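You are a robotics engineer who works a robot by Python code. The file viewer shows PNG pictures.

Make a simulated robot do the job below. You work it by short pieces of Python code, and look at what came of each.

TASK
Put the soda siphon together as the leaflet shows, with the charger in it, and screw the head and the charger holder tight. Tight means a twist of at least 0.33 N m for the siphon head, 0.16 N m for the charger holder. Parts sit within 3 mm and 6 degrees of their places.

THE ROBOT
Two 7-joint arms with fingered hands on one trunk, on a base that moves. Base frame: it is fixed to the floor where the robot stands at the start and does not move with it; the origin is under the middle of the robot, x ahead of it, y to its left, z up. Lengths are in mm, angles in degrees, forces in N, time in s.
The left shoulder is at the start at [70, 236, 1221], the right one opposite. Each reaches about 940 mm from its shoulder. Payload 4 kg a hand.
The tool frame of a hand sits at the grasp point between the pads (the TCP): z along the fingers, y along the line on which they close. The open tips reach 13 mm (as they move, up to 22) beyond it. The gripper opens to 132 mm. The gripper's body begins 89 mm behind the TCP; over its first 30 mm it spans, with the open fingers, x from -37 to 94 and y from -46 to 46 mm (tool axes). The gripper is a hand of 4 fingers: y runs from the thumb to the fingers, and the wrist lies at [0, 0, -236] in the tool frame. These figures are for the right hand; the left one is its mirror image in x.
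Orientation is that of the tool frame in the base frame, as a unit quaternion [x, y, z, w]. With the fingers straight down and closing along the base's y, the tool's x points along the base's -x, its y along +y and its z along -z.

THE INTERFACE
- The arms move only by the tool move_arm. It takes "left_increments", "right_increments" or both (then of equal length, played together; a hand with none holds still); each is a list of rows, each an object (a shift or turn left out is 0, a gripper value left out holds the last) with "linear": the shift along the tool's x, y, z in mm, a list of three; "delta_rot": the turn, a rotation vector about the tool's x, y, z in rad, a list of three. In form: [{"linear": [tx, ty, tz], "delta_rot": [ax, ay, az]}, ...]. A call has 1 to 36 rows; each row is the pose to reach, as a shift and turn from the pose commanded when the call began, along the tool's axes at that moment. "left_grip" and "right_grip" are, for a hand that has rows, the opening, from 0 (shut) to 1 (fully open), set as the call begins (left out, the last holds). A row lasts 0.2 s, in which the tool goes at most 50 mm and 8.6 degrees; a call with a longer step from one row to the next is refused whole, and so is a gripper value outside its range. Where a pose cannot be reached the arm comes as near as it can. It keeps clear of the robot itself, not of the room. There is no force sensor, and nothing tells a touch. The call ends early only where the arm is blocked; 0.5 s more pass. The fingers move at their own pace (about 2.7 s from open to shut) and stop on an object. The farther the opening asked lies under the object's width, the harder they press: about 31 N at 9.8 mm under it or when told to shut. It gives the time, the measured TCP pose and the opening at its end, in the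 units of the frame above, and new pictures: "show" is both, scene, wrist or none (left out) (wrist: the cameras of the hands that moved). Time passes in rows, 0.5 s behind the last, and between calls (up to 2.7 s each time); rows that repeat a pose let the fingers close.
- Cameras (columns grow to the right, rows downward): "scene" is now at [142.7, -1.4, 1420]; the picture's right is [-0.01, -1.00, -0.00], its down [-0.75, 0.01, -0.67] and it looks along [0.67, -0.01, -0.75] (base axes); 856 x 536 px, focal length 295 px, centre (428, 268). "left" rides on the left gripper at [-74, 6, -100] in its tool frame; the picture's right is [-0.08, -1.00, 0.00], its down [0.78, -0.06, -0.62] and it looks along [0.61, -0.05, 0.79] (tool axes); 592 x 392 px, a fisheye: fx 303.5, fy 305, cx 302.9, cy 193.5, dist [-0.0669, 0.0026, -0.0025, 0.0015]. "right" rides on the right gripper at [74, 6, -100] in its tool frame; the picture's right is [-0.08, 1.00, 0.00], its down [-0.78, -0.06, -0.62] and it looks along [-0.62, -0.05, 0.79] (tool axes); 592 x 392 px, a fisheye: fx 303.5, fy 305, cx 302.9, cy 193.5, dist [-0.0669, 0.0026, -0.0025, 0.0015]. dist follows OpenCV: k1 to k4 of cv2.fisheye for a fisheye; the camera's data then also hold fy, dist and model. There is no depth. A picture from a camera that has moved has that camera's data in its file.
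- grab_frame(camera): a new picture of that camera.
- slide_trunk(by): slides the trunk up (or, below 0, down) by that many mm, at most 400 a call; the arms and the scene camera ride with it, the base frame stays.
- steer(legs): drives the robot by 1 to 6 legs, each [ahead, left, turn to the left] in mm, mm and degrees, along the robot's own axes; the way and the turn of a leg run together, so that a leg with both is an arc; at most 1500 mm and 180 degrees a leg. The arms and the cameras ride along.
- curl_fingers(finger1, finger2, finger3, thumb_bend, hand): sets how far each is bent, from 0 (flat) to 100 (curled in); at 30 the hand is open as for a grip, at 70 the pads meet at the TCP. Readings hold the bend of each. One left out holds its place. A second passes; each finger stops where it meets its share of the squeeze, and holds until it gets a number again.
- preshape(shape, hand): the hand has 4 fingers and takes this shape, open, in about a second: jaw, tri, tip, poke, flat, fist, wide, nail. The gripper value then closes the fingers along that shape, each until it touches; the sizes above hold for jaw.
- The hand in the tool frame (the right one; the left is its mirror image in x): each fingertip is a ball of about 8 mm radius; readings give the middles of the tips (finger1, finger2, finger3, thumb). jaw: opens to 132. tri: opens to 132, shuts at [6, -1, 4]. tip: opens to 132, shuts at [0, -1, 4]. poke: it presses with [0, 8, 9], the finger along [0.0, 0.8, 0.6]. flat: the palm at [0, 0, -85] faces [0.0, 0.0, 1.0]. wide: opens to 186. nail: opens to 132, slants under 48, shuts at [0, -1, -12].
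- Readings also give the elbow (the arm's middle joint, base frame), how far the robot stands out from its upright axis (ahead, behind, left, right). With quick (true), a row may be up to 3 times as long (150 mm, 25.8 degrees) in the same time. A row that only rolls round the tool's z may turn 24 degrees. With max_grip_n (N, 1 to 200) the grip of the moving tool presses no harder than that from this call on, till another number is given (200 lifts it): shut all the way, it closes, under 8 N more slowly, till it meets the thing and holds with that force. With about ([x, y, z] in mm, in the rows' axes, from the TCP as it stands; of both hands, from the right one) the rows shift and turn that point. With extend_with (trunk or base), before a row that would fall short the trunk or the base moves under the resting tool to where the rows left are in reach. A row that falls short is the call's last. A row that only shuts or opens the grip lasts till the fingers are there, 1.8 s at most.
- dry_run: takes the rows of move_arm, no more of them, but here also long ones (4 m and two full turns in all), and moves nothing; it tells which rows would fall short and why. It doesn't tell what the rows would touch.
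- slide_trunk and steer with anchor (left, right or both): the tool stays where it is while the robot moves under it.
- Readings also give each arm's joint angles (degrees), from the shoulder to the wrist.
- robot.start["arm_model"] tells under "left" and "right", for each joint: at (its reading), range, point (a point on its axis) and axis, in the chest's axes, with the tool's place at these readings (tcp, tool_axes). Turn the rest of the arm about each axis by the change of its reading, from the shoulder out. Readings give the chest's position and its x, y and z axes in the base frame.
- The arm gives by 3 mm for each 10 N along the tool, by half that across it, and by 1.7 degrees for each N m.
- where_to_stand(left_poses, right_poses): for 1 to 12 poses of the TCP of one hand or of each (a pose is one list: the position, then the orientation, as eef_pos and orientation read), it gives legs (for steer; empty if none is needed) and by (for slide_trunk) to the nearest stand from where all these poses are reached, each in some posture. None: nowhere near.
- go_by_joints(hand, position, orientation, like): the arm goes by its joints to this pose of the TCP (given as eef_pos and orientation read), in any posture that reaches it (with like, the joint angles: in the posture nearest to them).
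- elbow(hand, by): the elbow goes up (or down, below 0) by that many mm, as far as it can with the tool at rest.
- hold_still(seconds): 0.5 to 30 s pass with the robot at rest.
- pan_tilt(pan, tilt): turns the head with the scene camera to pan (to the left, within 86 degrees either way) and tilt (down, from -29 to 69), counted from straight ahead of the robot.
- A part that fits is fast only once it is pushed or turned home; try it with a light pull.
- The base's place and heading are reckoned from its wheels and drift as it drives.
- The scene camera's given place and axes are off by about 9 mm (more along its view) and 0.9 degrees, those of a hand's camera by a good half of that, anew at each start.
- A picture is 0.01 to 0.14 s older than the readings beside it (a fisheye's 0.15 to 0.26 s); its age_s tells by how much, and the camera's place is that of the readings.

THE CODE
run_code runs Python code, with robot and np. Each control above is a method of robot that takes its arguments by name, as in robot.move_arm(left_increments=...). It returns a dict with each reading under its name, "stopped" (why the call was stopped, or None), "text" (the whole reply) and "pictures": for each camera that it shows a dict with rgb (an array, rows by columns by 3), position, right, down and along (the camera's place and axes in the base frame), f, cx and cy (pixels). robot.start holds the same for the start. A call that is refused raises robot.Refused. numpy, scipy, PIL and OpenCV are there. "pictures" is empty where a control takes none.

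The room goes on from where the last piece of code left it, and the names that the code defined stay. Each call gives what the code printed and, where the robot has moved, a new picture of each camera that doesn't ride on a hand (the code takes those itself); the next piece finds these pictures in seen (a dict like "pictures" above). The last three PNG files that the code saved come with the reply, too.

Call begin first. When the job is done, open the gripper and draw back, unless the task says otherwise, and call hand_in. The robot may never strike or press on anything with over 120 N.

Request:
begin()

```text
The code runs in /workdir/runs/start0.
clock: 0.0
left_eef_pos: [641.6, 260.8, 1175.0]
left_orientation: [0.0, 1.0, 0.0, -0.001]
left_width: 131.7
left_shape: jaw
left_bend: [30.0, 30.0, 30.0, 30.0]
left_fingertips: [[-22.9, 74.1, 5.0], [0.4, 73.8, 5.1], [22.2, 73.3, 5.2], [0.2, -76.1, 3.9]]
left_joint angles: [133.4, -6.5, 143.4, 55.2, 83.9, 60.1, -30.3]
left_elbow: [338.2, 215.5, 1439.6]
right_eef_pos: [462.7, -144.8, 1102.4]
right_orientation: [0.0, 1.0, 0.0, 0.0]
right_width: 131.9
right_shape: jaw
right_bend: [30.0, 30.0, 30.0, 30.0]
right_fingertips: [[23.2, 73.4, 4.8], [-0.6, 74.2, 5.3], [-23.0, 73.9, 4.9], [0.0, -74.8, 4.1]]
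right_joint angles: [130.3, 32.6, -105.8, 112.5, -83.7, 33.4, 77.1]
right_elbow: [312.0, -398.0, 1412.8]
trunk travel left (down, up): [-700.0, 240.0]
robot x, y, heading: [-6.1, -1.8, 0.2]
stands out: [741.0, 288.0, 385.0, 470.0]
chest position: [4.4, -0.5, 1220.7]
chest axes: [[1.0, 0.0, -0.0039], [0.0, 1.0, 0.0001], [0.0039, -0.0001, 1.0]]
head pan, tilt: [-0.8, 48.1]
at 0 s; pictures: scene
```

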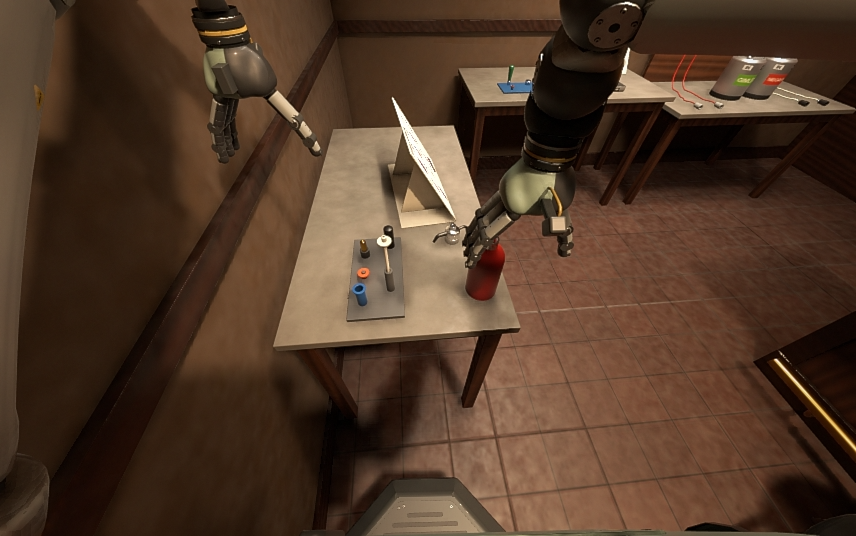

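```python
import numpy as np, cv2, json
from PIL import Image
print(robot.start.keys())
for k,v in robot.start.items():
    if k not in('pictures','text'): print(k, v)
def save(p,name,scale=1,crop=None):
    im=Image.fromarray(p['rgb'])
    if crop: im=im.crop(crop)
    if scale!=1: im=im.resize((int(im.width*scale),int(im.height*scale)),Image.LANCZOS)
    im.save(name)
r=robot.grab_frame(camera='scene'); ps=r['pictures']['scene']
print({k:v for k,v in ps.items() if k!='rgb'})
save(ps,'s.png',4,(320,90,540,340))
r=robot.grab_frame(camera='left'); pl=r['pictures']['left']; save(pl,'l.png',2)
r=robot.grab_frame(camera='right'); pr=r['pictures']['right']; save(pr,'r.png',2)
print({k:v for k,v in pr.items() if k!='rgb'})
```

```text
dict_keys(['stopped', 'text', 'clock', 'left_eef_pos', 'left_orientation', 'left_width', 'left_shape', 'left_bend', 'left_fingertips', 'left_joint angles', 'left_elbow', 'right_eef_pos', 'right_orientation', 'right_width', 'right_shape', 'right_bend', 'right_fingertips', 'right_joint angles', 'right_elbow', 'trunk travel left (down, up)', 'robot x, y, heading', 'stands out', 'chest position', 'chest axes', 'head pan, tilt', 'pictures', 'arm_model'])
stopped None
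clock 0.0
left_eef_pos [641.6, 260.8, 1175.0]
left_orientation [0.0, 1.0, 0.0, -0.001]
left_width 131.7
left_shape jaw
left_bend [30.0, 30.0, 30.0, 30.0]
left_fingertips [[-22.9, 74.1, 5.0], [0.4, 73.8, 5.1], [22.2, 73.3, 5.2], [0.2, -76.1, 3.9]]
left_joint angles [133.4, -6.5, 143.4, 55.2, 83.9, 60.1, -30.3]
left_elbow [338.2, 215.5, 1439.6]
right_eef_pos [462.7, -144.8, 1102.4]
right_orientation [0.0, 1.0, 0.0, 0.0]
right_width 131.9
right_shape jaw
right_bend [30.0, 30.0, 30.0, 30.0]
right_fingertips [[23.2, 73.4, 4.8], [-0.6, 74.2, 5.3], [-23.0, 73.9, 4.9], [0.0, -74.8, 4.1]]
right_joint angles [130.3, 32.6, -105.8, 112.5, -83.7, 33.4, 77.1]
right_elbow [312.0, -398.0, 1412.8]
trunk travel left (down, up) [-700.0, 240.0]
robot x, y, heading [-6.1, -1.8, 0.2]
stands out [741.0, 288.0, 385.0, 470.0]
chest position [4.4, -0.5, 1220.7]
chest axes [[1.0, 0.0, -0.0039], [0.0, 1.0, 0.0001], [0.0039, -0.0001, 1.0]]
head pan, tilt [-0.8, 48.1]
arm_model {'left': {'at': [133.44, -6.47, 143.42, 55.21, 83.87, 60.08, -30.29], 'range': [[-66.0, 170.0], [-23.0, 147.0], [-147.0, 147.0], [2.0, 144.0], [-84.0, 84.0], [-115.0, 115.0], [-172.0, 172.0]], 'point': [[65.3, 162.4, 0.5], [65.3, 235.7, 0.5], [140.2, 223.9, 72.0], [333.9, 215.1, 222.0], [595.3, 319.8, 235.9], [629.9, 261.1, 197.0], [630.2, 261.1, 142.0]], 'axis': [[0.0, -1.0, 0.0001], [-0.6904, 0.0001, 0.7235], [-0.7189, 0.1127, -0.686], [-0.3459, 0.7979, 0.4936], [-0.2463, 0.4304, -0.8684], [0.8632, 0.5048, 0.0053], [-0.0063, 0.0003, 1.0]], 'slides': [False, False, False, False, False, False, False], 'tcp': [631.3, 261.0, -39.4], 'tool_axes': [[-1.0, -0.0004, -0.0063], [-0.0004, 1.0, -0.0003], [0.0063, -0.0003, -1.0]]}, 'right': {'at': [130.32, 32.61, -105.82, 112.54, -83.69, 33.36, 77.06], 'range': [[-66.0, 170.0], [-23.0, 147.0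], [-147.0, 147.0], [2.0, 144.0], [-84.0, 84.0], [-115.0, 115.0], [-172.0, 172.0]], 'point': [[65.3, -162.1, 0.6], [65.3, -235.4, 0.6], [132.0, -291.5, 57.6], [305.6, -397.1, 194.8], [410.1, -135.4, 187.1], [452.6, -145.1, 121.8], [453.0, -145.1, 66.8]], 'axis': [[0.0, -1.0, 0.0001], [0.65, -0.0001, -0.7599], [0.6402, -0.5388, 0.5476], [-0.5137, 0.2297, 0.8266], [0.8102, -0.1871, 0.5555], [0.2241, 0.9746, 0.0014], [0.0068, -0.0002, -1.0]], 'slides': [False, False, False, False, False, False, False], 'tcp': [454.2, -145.1, -114.5], 'tool_axes': [[-1.0, 0.0001, -0.0068], [0.0001, 1.0, -0.0001], [0.0068, -0.0002, -1.0]]}}
{'position': array([ 1.427e+02, -1.400e+00,  1.420e+03]), 'right': array([-1.400e-02, -9.999e-01, -1.000e-04]), 'down': array([-0.7466,  0.0105, -0.6652]), 'along': array([ 0.6651, -0.0093, -0.7467]), 'f': 294.6, 'cx': 428.0, 'cy': 268.0, 'age_s': 0.03}
{'position': array([ 388.8, -140.1, 1201.7]), 'right': array([ 7.900e-02,  9.969e-01, -4.000e-04]), 'down': array([ 0.7846, -0.0619,  0.6168]), 'along': array([ 0.6149, -0.0491, -0.7871]), 'f': 303.5, 'cx': 302.9, 'cy': 193.5, 'fy': 305.0, 'dist': array([-0.0669,  0.0026, -0.0025,  0.0015]), 'model': 'fisheye', 'age_s': 0.197}
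at 0 s; pictures: s.png, l.png, r.png
```

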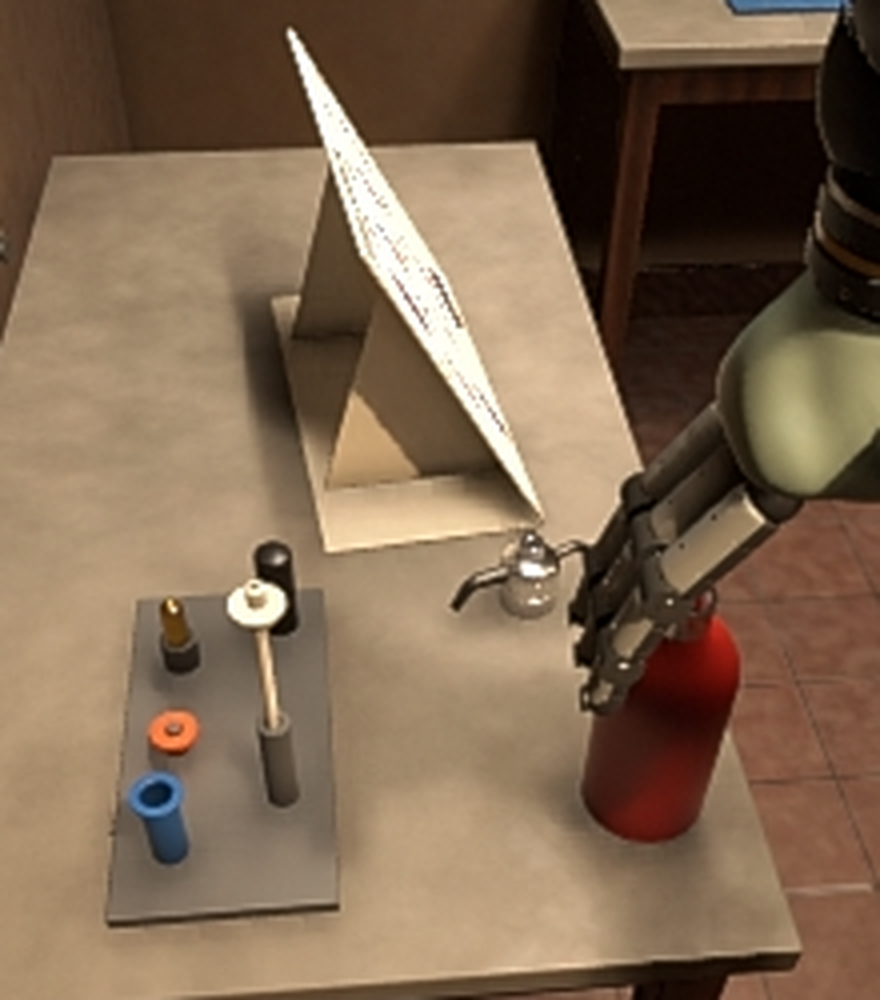

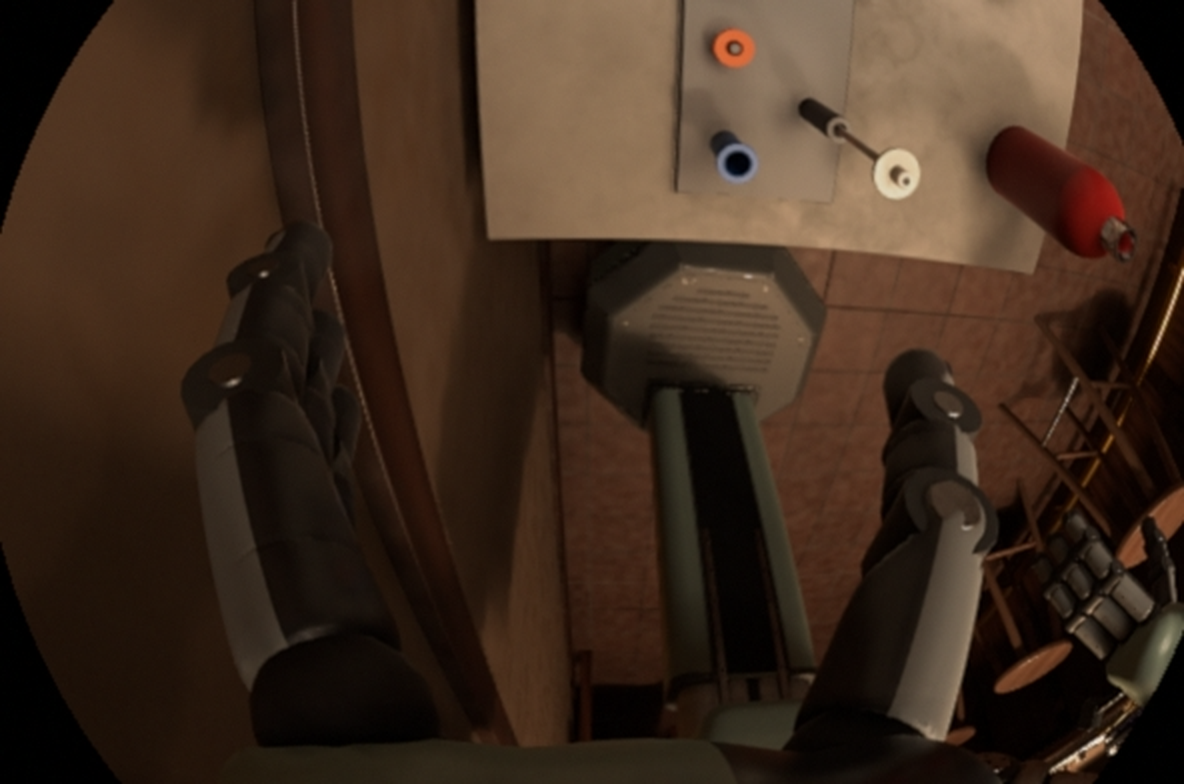

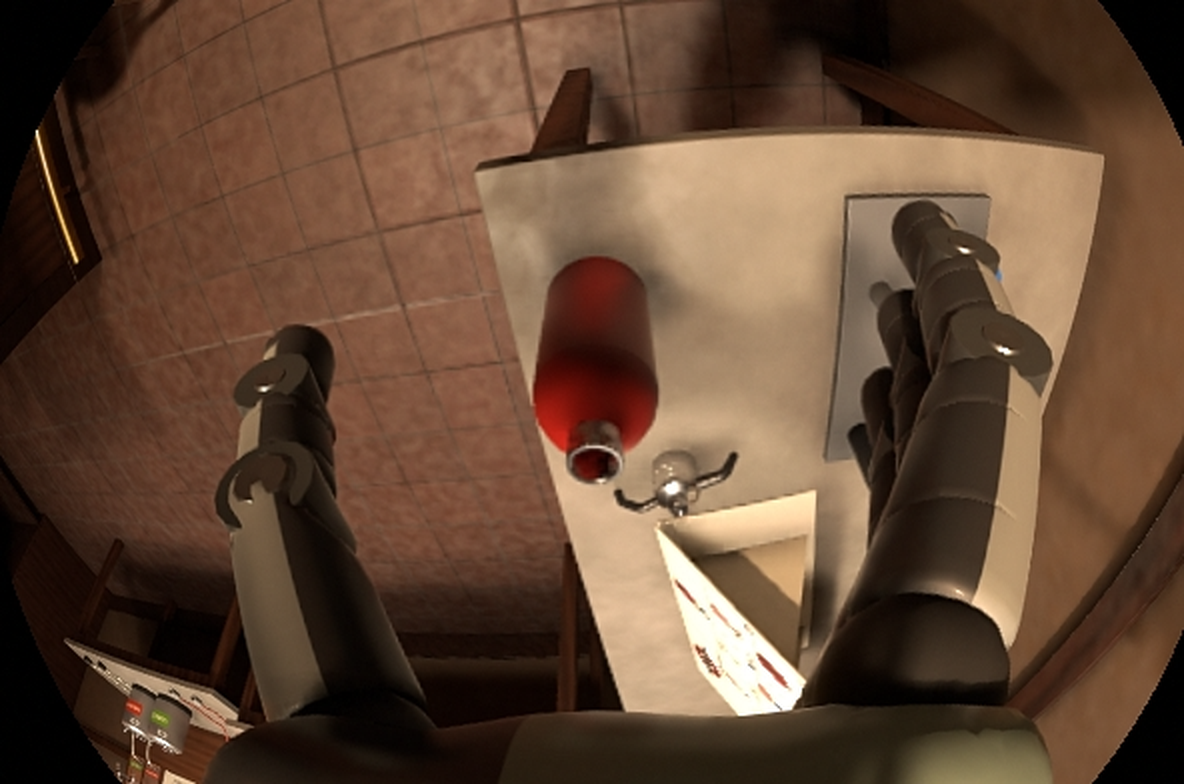

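```python
from scipy.spatial.transform import Rotation as Rot
np.set_printoptions(precision=1,suppress=True)
def ray(p,u,v):
    if p.get('model')=='fisheye':
        K=np.array([[p['f'],0,p['cx']],[0,p['fy'],p['cy']],[0,0,1.]])
        xd=(u-p['cx'])/p['f']; yd=(v-p['cy'])/p['fy']; td=np.hypot(xd,yd); k=p['dist']
        t=td
        for _ in range(20):
            f=t*(1+k[0]*t**2+k[1]*t**4+k[2]*t**6+k[3]*t**8)-td
            df=1+3*k[0]*t**2+5*k[1]*t**4+7*k[2]*t**6+9*k[3]*t**8
            t-=f/df
        s=np.sin(t)/td if td>1e-9 else 1
        c=np.array([xd*s,yd*s,np.cos(t)])
    else:
        c=np.array([(u-p['cx'])/p['f'],(v-p['cy'])/p['f'],1.])
    d=c[0]*np.array(p['right'])+c[1]*np.array(p['down'])+c[2]*np.array(p['along'])
    return np.array(p['position'],float),d/np.linalg.norm(d)
def proj(p,X):
    X=np.atleast_2d(np.array(X,float))-np.array(p['position'])
    c=np.stack([X@np.array(p['right']),X@np.array(p['down']),X@np.array(p['along'])],1)
    if p.get('model')=='fisheye':
        r=np.hypot(c[:,0],c[:,1]); t=np.arctan2(r,c[:,2]); k=p['dist']
        td=t*(1+k[0]*t**2+k[1]*t**4+k[2]*t**6+k[3]*t**8); s=td/np.maximum(r,1e-9)
        o=np.stack([p['cx']+p['f']*c[:,0]*s,p['cy']+p['fy']*c[:,1]*s],1)
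    else:
        o=np.stack([p['cx']+p['f']*c[:,0]/c[:,2],p['cy']+p['f']*c[:,1]/c[:,2]],1)
    return o if len(o)>1 else o[0]
def tri(obs):
    A=np.zeros((3,3));b=np.zeros(3);rs=[]
    for p,u,v in obs:
        o,d=ray(p,u,v);M=np.eye(3)-np.outer(d,d);A+=M;b+=M@o;rs.append((o,M))
    X=np.linalg.solve(A,b)
    return X,[round(float(np.linalg.norm(M@(X-o))),1) for o,M in rs]
def onz(p,u,v,z):
    o,d=ray(p,u,v);return o+d*(z-o[2])/d[2]
S=lambda x,y:(ps,320+x/4,90+y/4)
print('corner',tri([S(800,951),(pr,238,85),(pl,516,136)]))
print('left corner',tri([(ps,274,346),(pr,552,77),(pl,244,119)]))
print('tray',tri([S(338,903),(pr,423,99),(pl,416,100)]))
print('neck',tri([(pr,297,231),(pl,563,121)]))
print('blue',tri([S(155,793),(pl,368.5,81)]))
print('orange',tri([S(174,729),(pl,367,24)]))
print('tube',tri([S(256,586),(pl,452,90)]))
print('head top',tri([S(530,537),(pr,341,256)]))
```

```text
corner (array([ 520.3, -245.4,  763.1]), [6.3, 5.9, 3.0])
left corner (array([480.3, 360.6, 758.7]), [6.9, 6.2, 2.8])
tray (array([554.6,  45.5, 769.4]), [8.3, 6.8, 2.2])
neck (array([ 643.2, -168.2,  949. ]), [1.5, 1.5])
blue (array([594.2, 161.2, 842.2]), [2.9, 2.9])
orange (array([680.3, 167.4, 803.4]), [2.7, 2.7])
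tube (array([639. ,  90.2, 971.7]), [0.7, 0.7])
head top (array([919.8, -96. , 764.8]), [4.1, 4.1])
at 0 s; pictures: none, as the robot has not moved
```

```python
for uv in [(453,126),(333,129),(455,221),(401,227),(755,360)]: print(uv,onz(ps,*uv,760),onz(ps,*uv,0))
r=robot.pan_tilt(pan=-45,tilt=45); p1=r['pictures']['scene']; save(p1,'a.png',1.5)
r=robot.pan_tilt(pan=-85,tilt=50); p2=r['pictures']['scene']; save(p2,'b.png',1.5)
r=robot.pan_tilt(pan=70,tilt=55); p3=r['pictures']['scene']; save(p3,'c.png',1.5)
```

```text
(453, 126) [1728.6 -155.1  760. ] [3554.7 -332.1    0. ]
(333, 129) [1701.   468.6  760. ] [3495.4 1009.7    0. ]
(455, 221) [ 949.4 -107.1  760. ] [1878.2 -228.9    0. ]
(401, 227) [919.9  80.2 760. ] [1814.9  174.2    0. ]
(755, 360) [ 430.6 -773.   760. ] [  762.2 -1661.4     0. ]
at 6 s; pictures: scene, a.png, b.png, c.png
```

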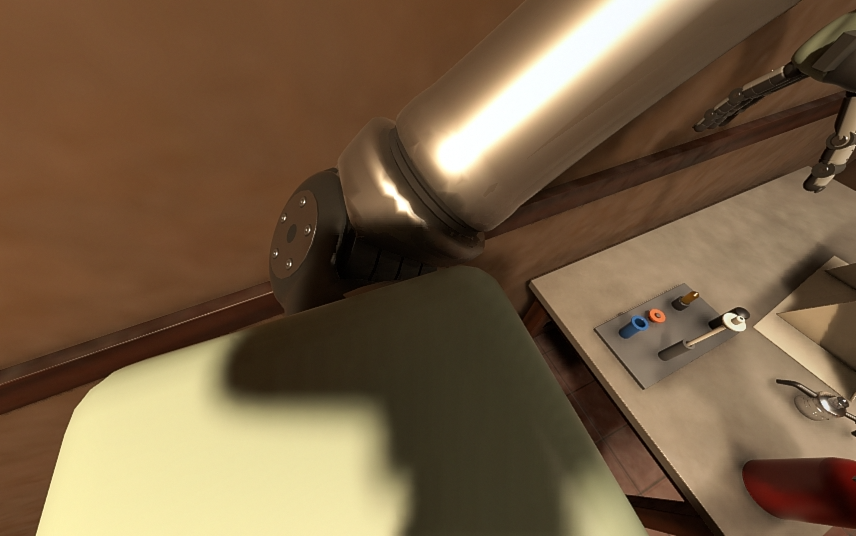

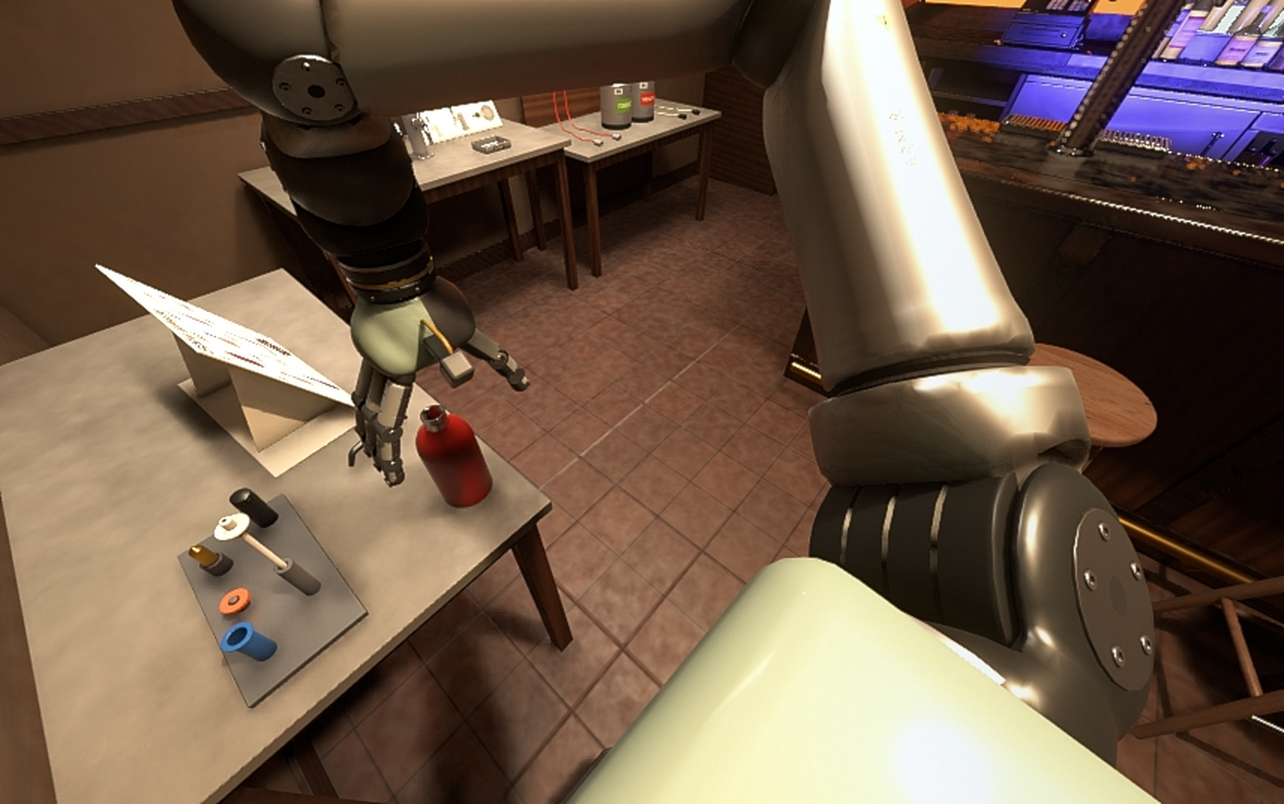

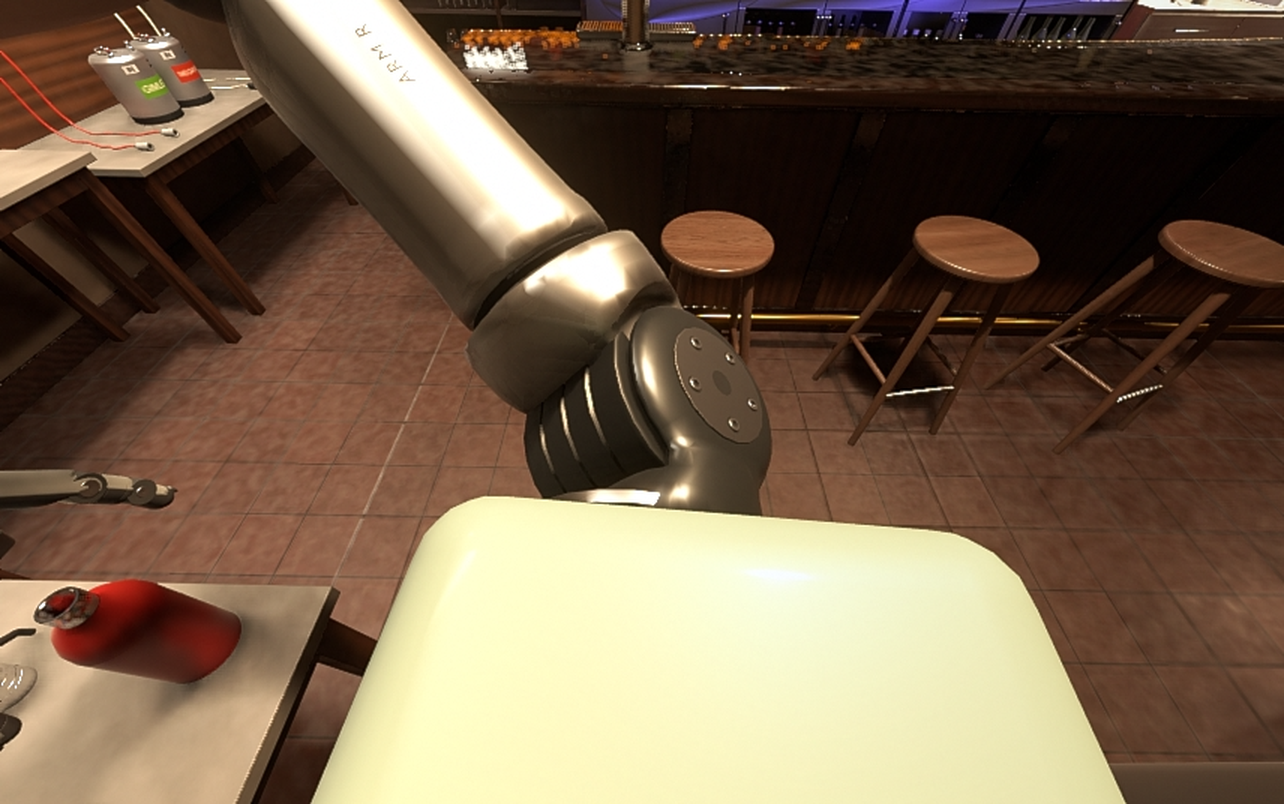

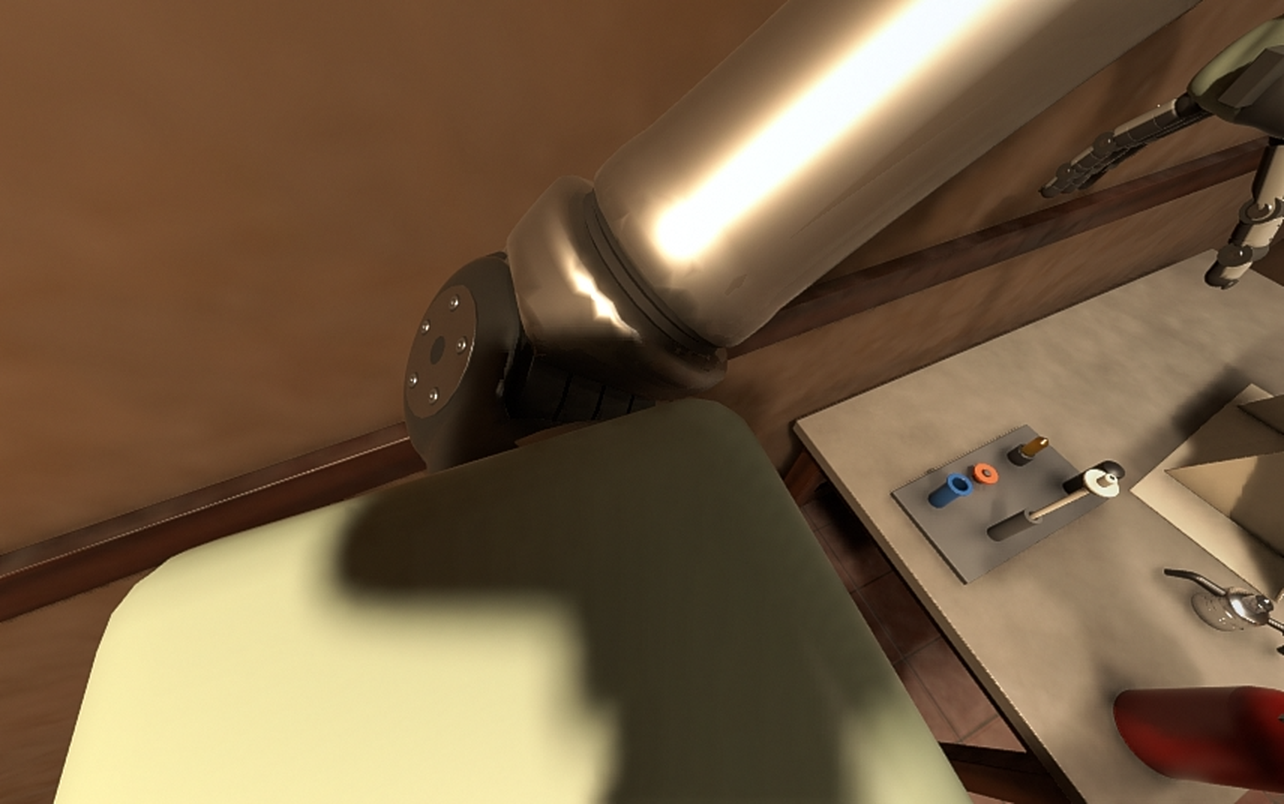

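```python
for uv in [(852,443),(815,378),(1056,450),(745,362),(237,341),(260,313),(125,339)]: print(uv,onz(p2,uv[0]/1.5,uv[1]/1.5,0))
print('stool',onz(p2,717/1.5,243/1.5,750),onz(p2,975/1.5,248/1.5,750))
print('bar top',onz(p2,717/1.5,100/1.5,1100),onz(p2,717/1.5,100/1.5,1000))
print('bar corner', onz(p1,786/1.5,375/1.5,0))
print('leg',onz(p1,565/1.5,647/1.5,0))
print('wall', onz(ps,313,530,0),onz(ps,330,420,0))
print('base', onz(ps,392,481,200),onz(ps,457,479,200))
print('leaflet',tri([(ps,392.5,97.5),(p1,96/1.5,265/1.5)]),tri([(ps,411,153),(p1,200/1.5,354/1.5)]))
r=robot.pan_tilt(pan=0,tilt=45)
```

```text
(852, 443) [ -669.2 -1134.8    -0. ]
(815, 378) [ -581.6 -1473.5     0. ]
(1056, 450) [-1446.1 -1173.1     0. ]
(745, 362) [ -281.2 -1545.2     0. ]
(237, 341) [ 2093.1 -1465.1     0. ]
(260, 313) [ 2117.8 -1670.3     0. ]
(125, 339) [ 2626.  -1429.5     0. ]
stool [  -49.  -1243.6   750. ] [ -767.2 -1286.    750. ]
bar top [   -2.  -1224.7  1100. ] [  -22.5 -1583.7  1000. ]
bar corner [  756.5 -1688.1     0. ]
leg [ 560.2 -190.2    0. ]
wall [149.7 412.8   0. ] [513.4 426.9   0. ]
base [268.9 118.3 200. ] [ 271.4 -101.4  200. ]
leaflet (array([1327.3,  111.8, 1031.4]), [1.3, 1.3]) (array([ 915.8,   34.5, 1024.3]), [2.1, 2.1])
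at 8 s; pictures: scene
```

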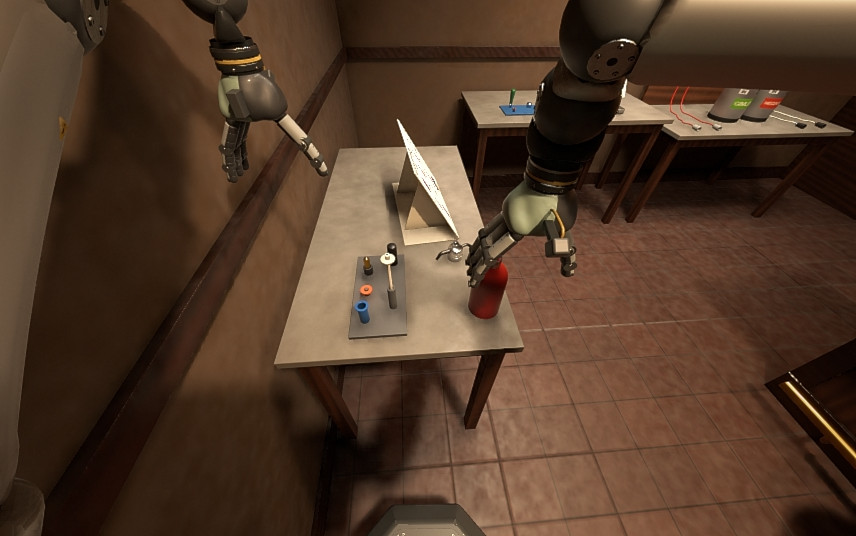

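```python
def brief(r):
    print('t',r['clock'],'stopped',r['stopped'])
    for h in('left','right'):
        print(h,r[h+'_eef_pos'],r[h+'_orientation'],r[h+'_width'],r[h+'_shape'],'J',r[h+'_joint angles'],'E',r[h+'_elbow'])
    print('base',r['robot x, y, heading'],'chest',r['chest position'])
r=robot.slide_trunk(by=80); 
r=robot.steer(legs=[[0,-640,0],[1050,0,0],[0,0,93]]); print(r['text'])
```

```text
clock: 23.3
left_eef_pos: [751.6, -5.3, 1256.8]
left_orientation: [0.733, -0.68, 0.001, 0.0]
left_width: 131.7
left_shape: jaw
left_bend: [30.0, 30.0, 30.0, 30.0]
left_fingertips: [[-22.9, 74.1, 5.0], [0.4, 73.8, 5.1], [22.2, 73.3, 5.2], [0.2, -76.1, 3.9]]
left_joint angles: [133.4, -6.4, 143.5, 55.1, 84.0, 60.2, -30.1]
left_elbow: [822.2, -303.3, 1522.8]
right_eef_pos: [1169.5, -152.0, 1182.2]
right_orientation: [0.733, -0.68, 0.002, 0.0]
right_width: 131.9
right_shape: jaw
right_bend: [30.0, 30.0, 30.0, 30.0]
right_fingertips: [[23.2, 73.4, 4.8], [-0.6, 74.2, 5.3], [-23.0, 73.9, 4.9], [0.0, -74.8, 4.1]]
right_joint angles: [130.4, 32.6, -105.9, 112.6, -83.6, 33.4, 77.1]
right_elbow: [1435.9, -283.3, 1495.2]
trunk travel left (down, up): [-780.0, 160.0]
robot x, y, heading: [1062.0, -626.1, 94.2]
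stands out: [741.0, 288.0, 386.0, 469.0]
chest position: [1059.2, -617.7, 1301.1]
chest axes: [[-0.0755, 0.9971, -0.0039], [-0.9971, -0.0755, -0.0003], [-0.0006, 0.0039, 1.0]]
head pan, tilt: [-0.1, 45.0]
at 23 s; pictures: scene
```

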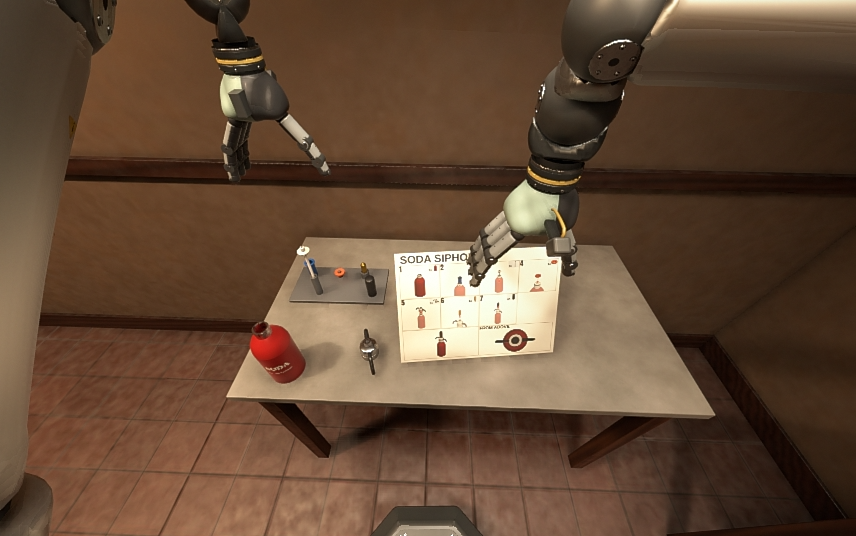

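```python
last=r
def upd(r):
    global last
    last=r; return r
def pose(h,r=None):
    r=r or last
    return np.array(r[h+'_eef_pos'],float),Rot.from_quat(r[h+'_orientation'])
def Rzy(z,y):
    z=np.array(z,float);z/=np.linalg.norm(z);y=np.array(y,float);y-=z*(y@z);y/=np.linalg.norm(y)
    return Rot.from_matrix(np.stack([np.cross(y,z),y,z],1))
def rows_to(p0,R0,wps,step=40,astep=7.5):
    rows=[];pa,Ra=p0,R0
    for w in wps:
        pb=np.array(w[0],float);Rb=w[1] if w[1] is not None else Ra
        st=w[2] if len(w)>2 else step
        dv=(Ra.inv()*Rb).as_rotvec()
        n=max(1,int(np.ceil(np.linalg.norm(pb-pa)/st-1e-6)),int(np.ceil(np.degrees(np.linalg.norm(dv))/astep-1e-6)))
        for i in range(1,n+1):
            p=pa+(pb-pa)*i/n;R=Ra*Rot.from_rotvec(dv*i/n)
            rows.append({'linear':R0.inv().apply(p-p0).tolist(),'delta_rot':(R0.inv()*R).as_rotvec().tolist()})
        pa,Ra=pb,Rb
    return rows
def dry(h,wps,**k):
    p0,R0=pose(h);rows=rows_to(p0,R0,wps,step=k.get('step',100),astep=k.get('astep',20))
    r=robot.dry_run(**{h+'_increments':rows});print(len(rows),r['text']);return r
def go(h,wps,step=40,astep=7.5,grip=None,quiet=False,**k):
    p0,R0=pose(h);rows=rows_to(p0,R0,wps,step,astep)
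    assert len(rows)<=36,len(rows)
    a={h+'_increments':rows};a.update(k)
    if grip is not None:a[h+'_grip']=grip
    r=upd(robot.move_arm(**a));p,R=pose(h)
    Rt=[w[1] for w in wps if w[1] is not None];Rt=Rt[-1] if Rt else R0
    if not quiet: print(h,p,'err',p-np.array(wps[-1][0]),'ang',round(np.degrees((R.inv()*Rt).magnitude()),2),'w',r[h+'_width'],'stop',r['stopped'],'J',r[h+'_joint angles'])
    return r
def cam(h):
    return robot.grab_frame(camera=h)['pictures'][h]
CAMP={'right':np.array([74,6,-100.]),'left':np.array([-74,6,-100.])}
fw=np.array([-0.18,0.98,0]);lf=np.array([-0.98,-0.18,0]);up=np.array([0,0,1.])
a=np.radians(32);Rl=Rzy(-up*np.cos(a)+fw*np.sin(a),lf)
cp=np.array([1175,-235,1010.]);tp=cp-Rl.apply(CAMP['right']);print(tp)
dry('right',[(tp,Rl)])
```

```text
[1160.  -120.1  964.2]
3 every row is in reach
right fingertips at the last pose, as now bent (base frame): [[1091.0, -151.0, 948.0], [1088.0, -131.0, 961.0], [1084.0, -112.0, 973.0], [1234.0, -105.0, 961.0]]
at 23 s; pictures: scene
```

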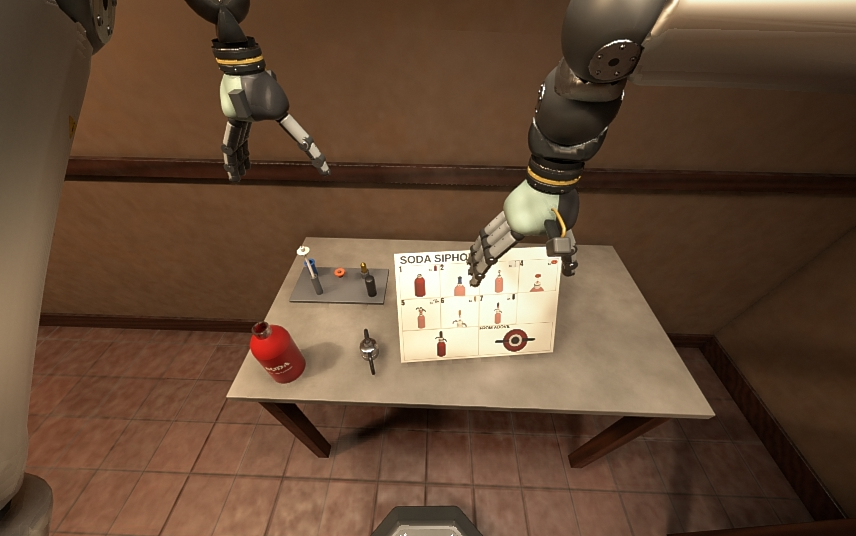

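```python
ps2=seen['scene']
for uv,z in [((401,362),762),((553,352),762),((394,254),1028),((227,397),760),((714,416),760)]: print(onz(ps2,*uv,z))
go('right',[(tp+[0,-10,20],Rl)])
p=cam('right');Image.fromarray(p['rgb']).rotate(180).resize((1776,1176),Image.LANCZOS).save('r.png')
```

```text
[ 948.9 -105.1  762. ]
[1364.5  -44.4  762. ]
[ 930.    34.4 1028. ]
[ 530.8 -228.3  760. ]
[1709.7 -185.1  760. ]
right [1162.7 -129.8  984.2] err [ 2.7  0.3 -0. ] ang 0.18 w 131.9 stop None J [109.7, 33.6, -121.3, 135.3, -64.7, -34.3, 90.7]
at 25 s; pictures: scene, r.png
```

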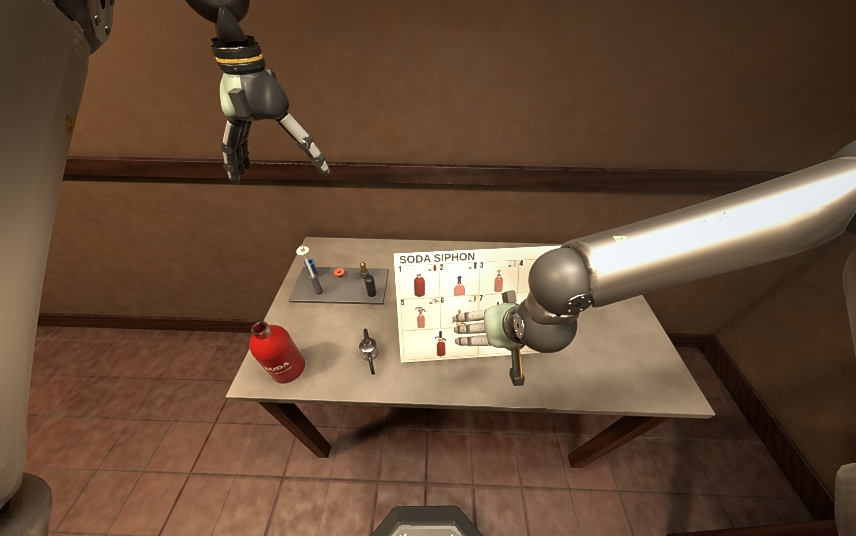

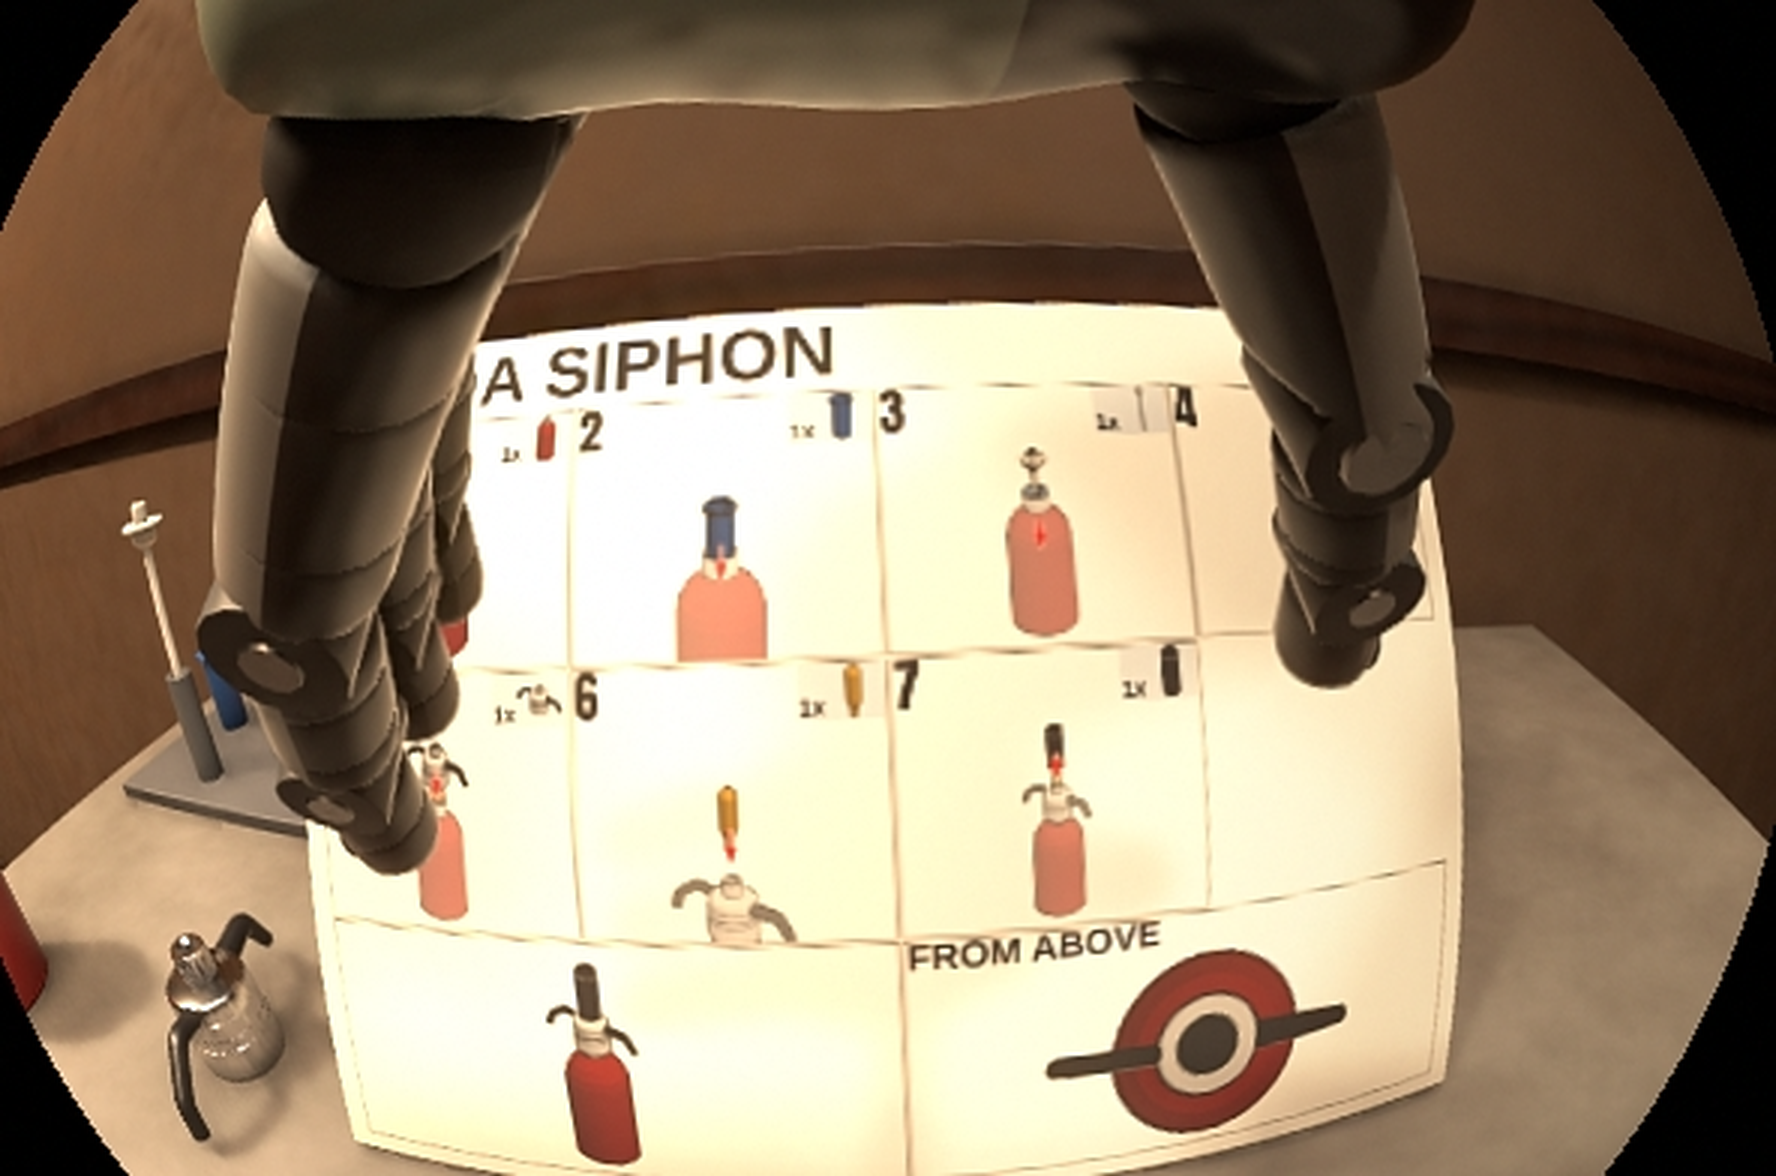

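```python
nL=np.array([0.128,-0.875,0.466]);e1=np.array([.989,.145,0])
t0=pose('right')[0]-nL*75
go('right',[(t0+e1*110+[0,10,15],Rl)])
p=cam('right');Image.fromarray(p['rgb']).rotate(180).resize((1776,1176),Image.LANCZOS).save('r1.png')
go('right',[(t0-e1*110+[0,0,0],Rl)])
p=cam('right');Image.fromarray(p['rgb']).rotate(180).resize((1776,1176),Image.LANCZOS).save('r2.png')
```

```text
right [1259.9  -37.4  963.9] err [-2.   0.8 -0.4] ang 0.24 w 131.9 stop None J [107.4, 53.4, -124.6, 121.0, -48.5, -28.1, 53.1]
right [1046.6  -80.4  951.9] err [ 2.3 -0.3  2.6] ang 0.35 w 131.9 stop None J [99.2, 14.4, -114.7, 112.7, -66.6, -32.2, 90.3]
at 29 s; pictures: scene, r1.png, r2.png
```

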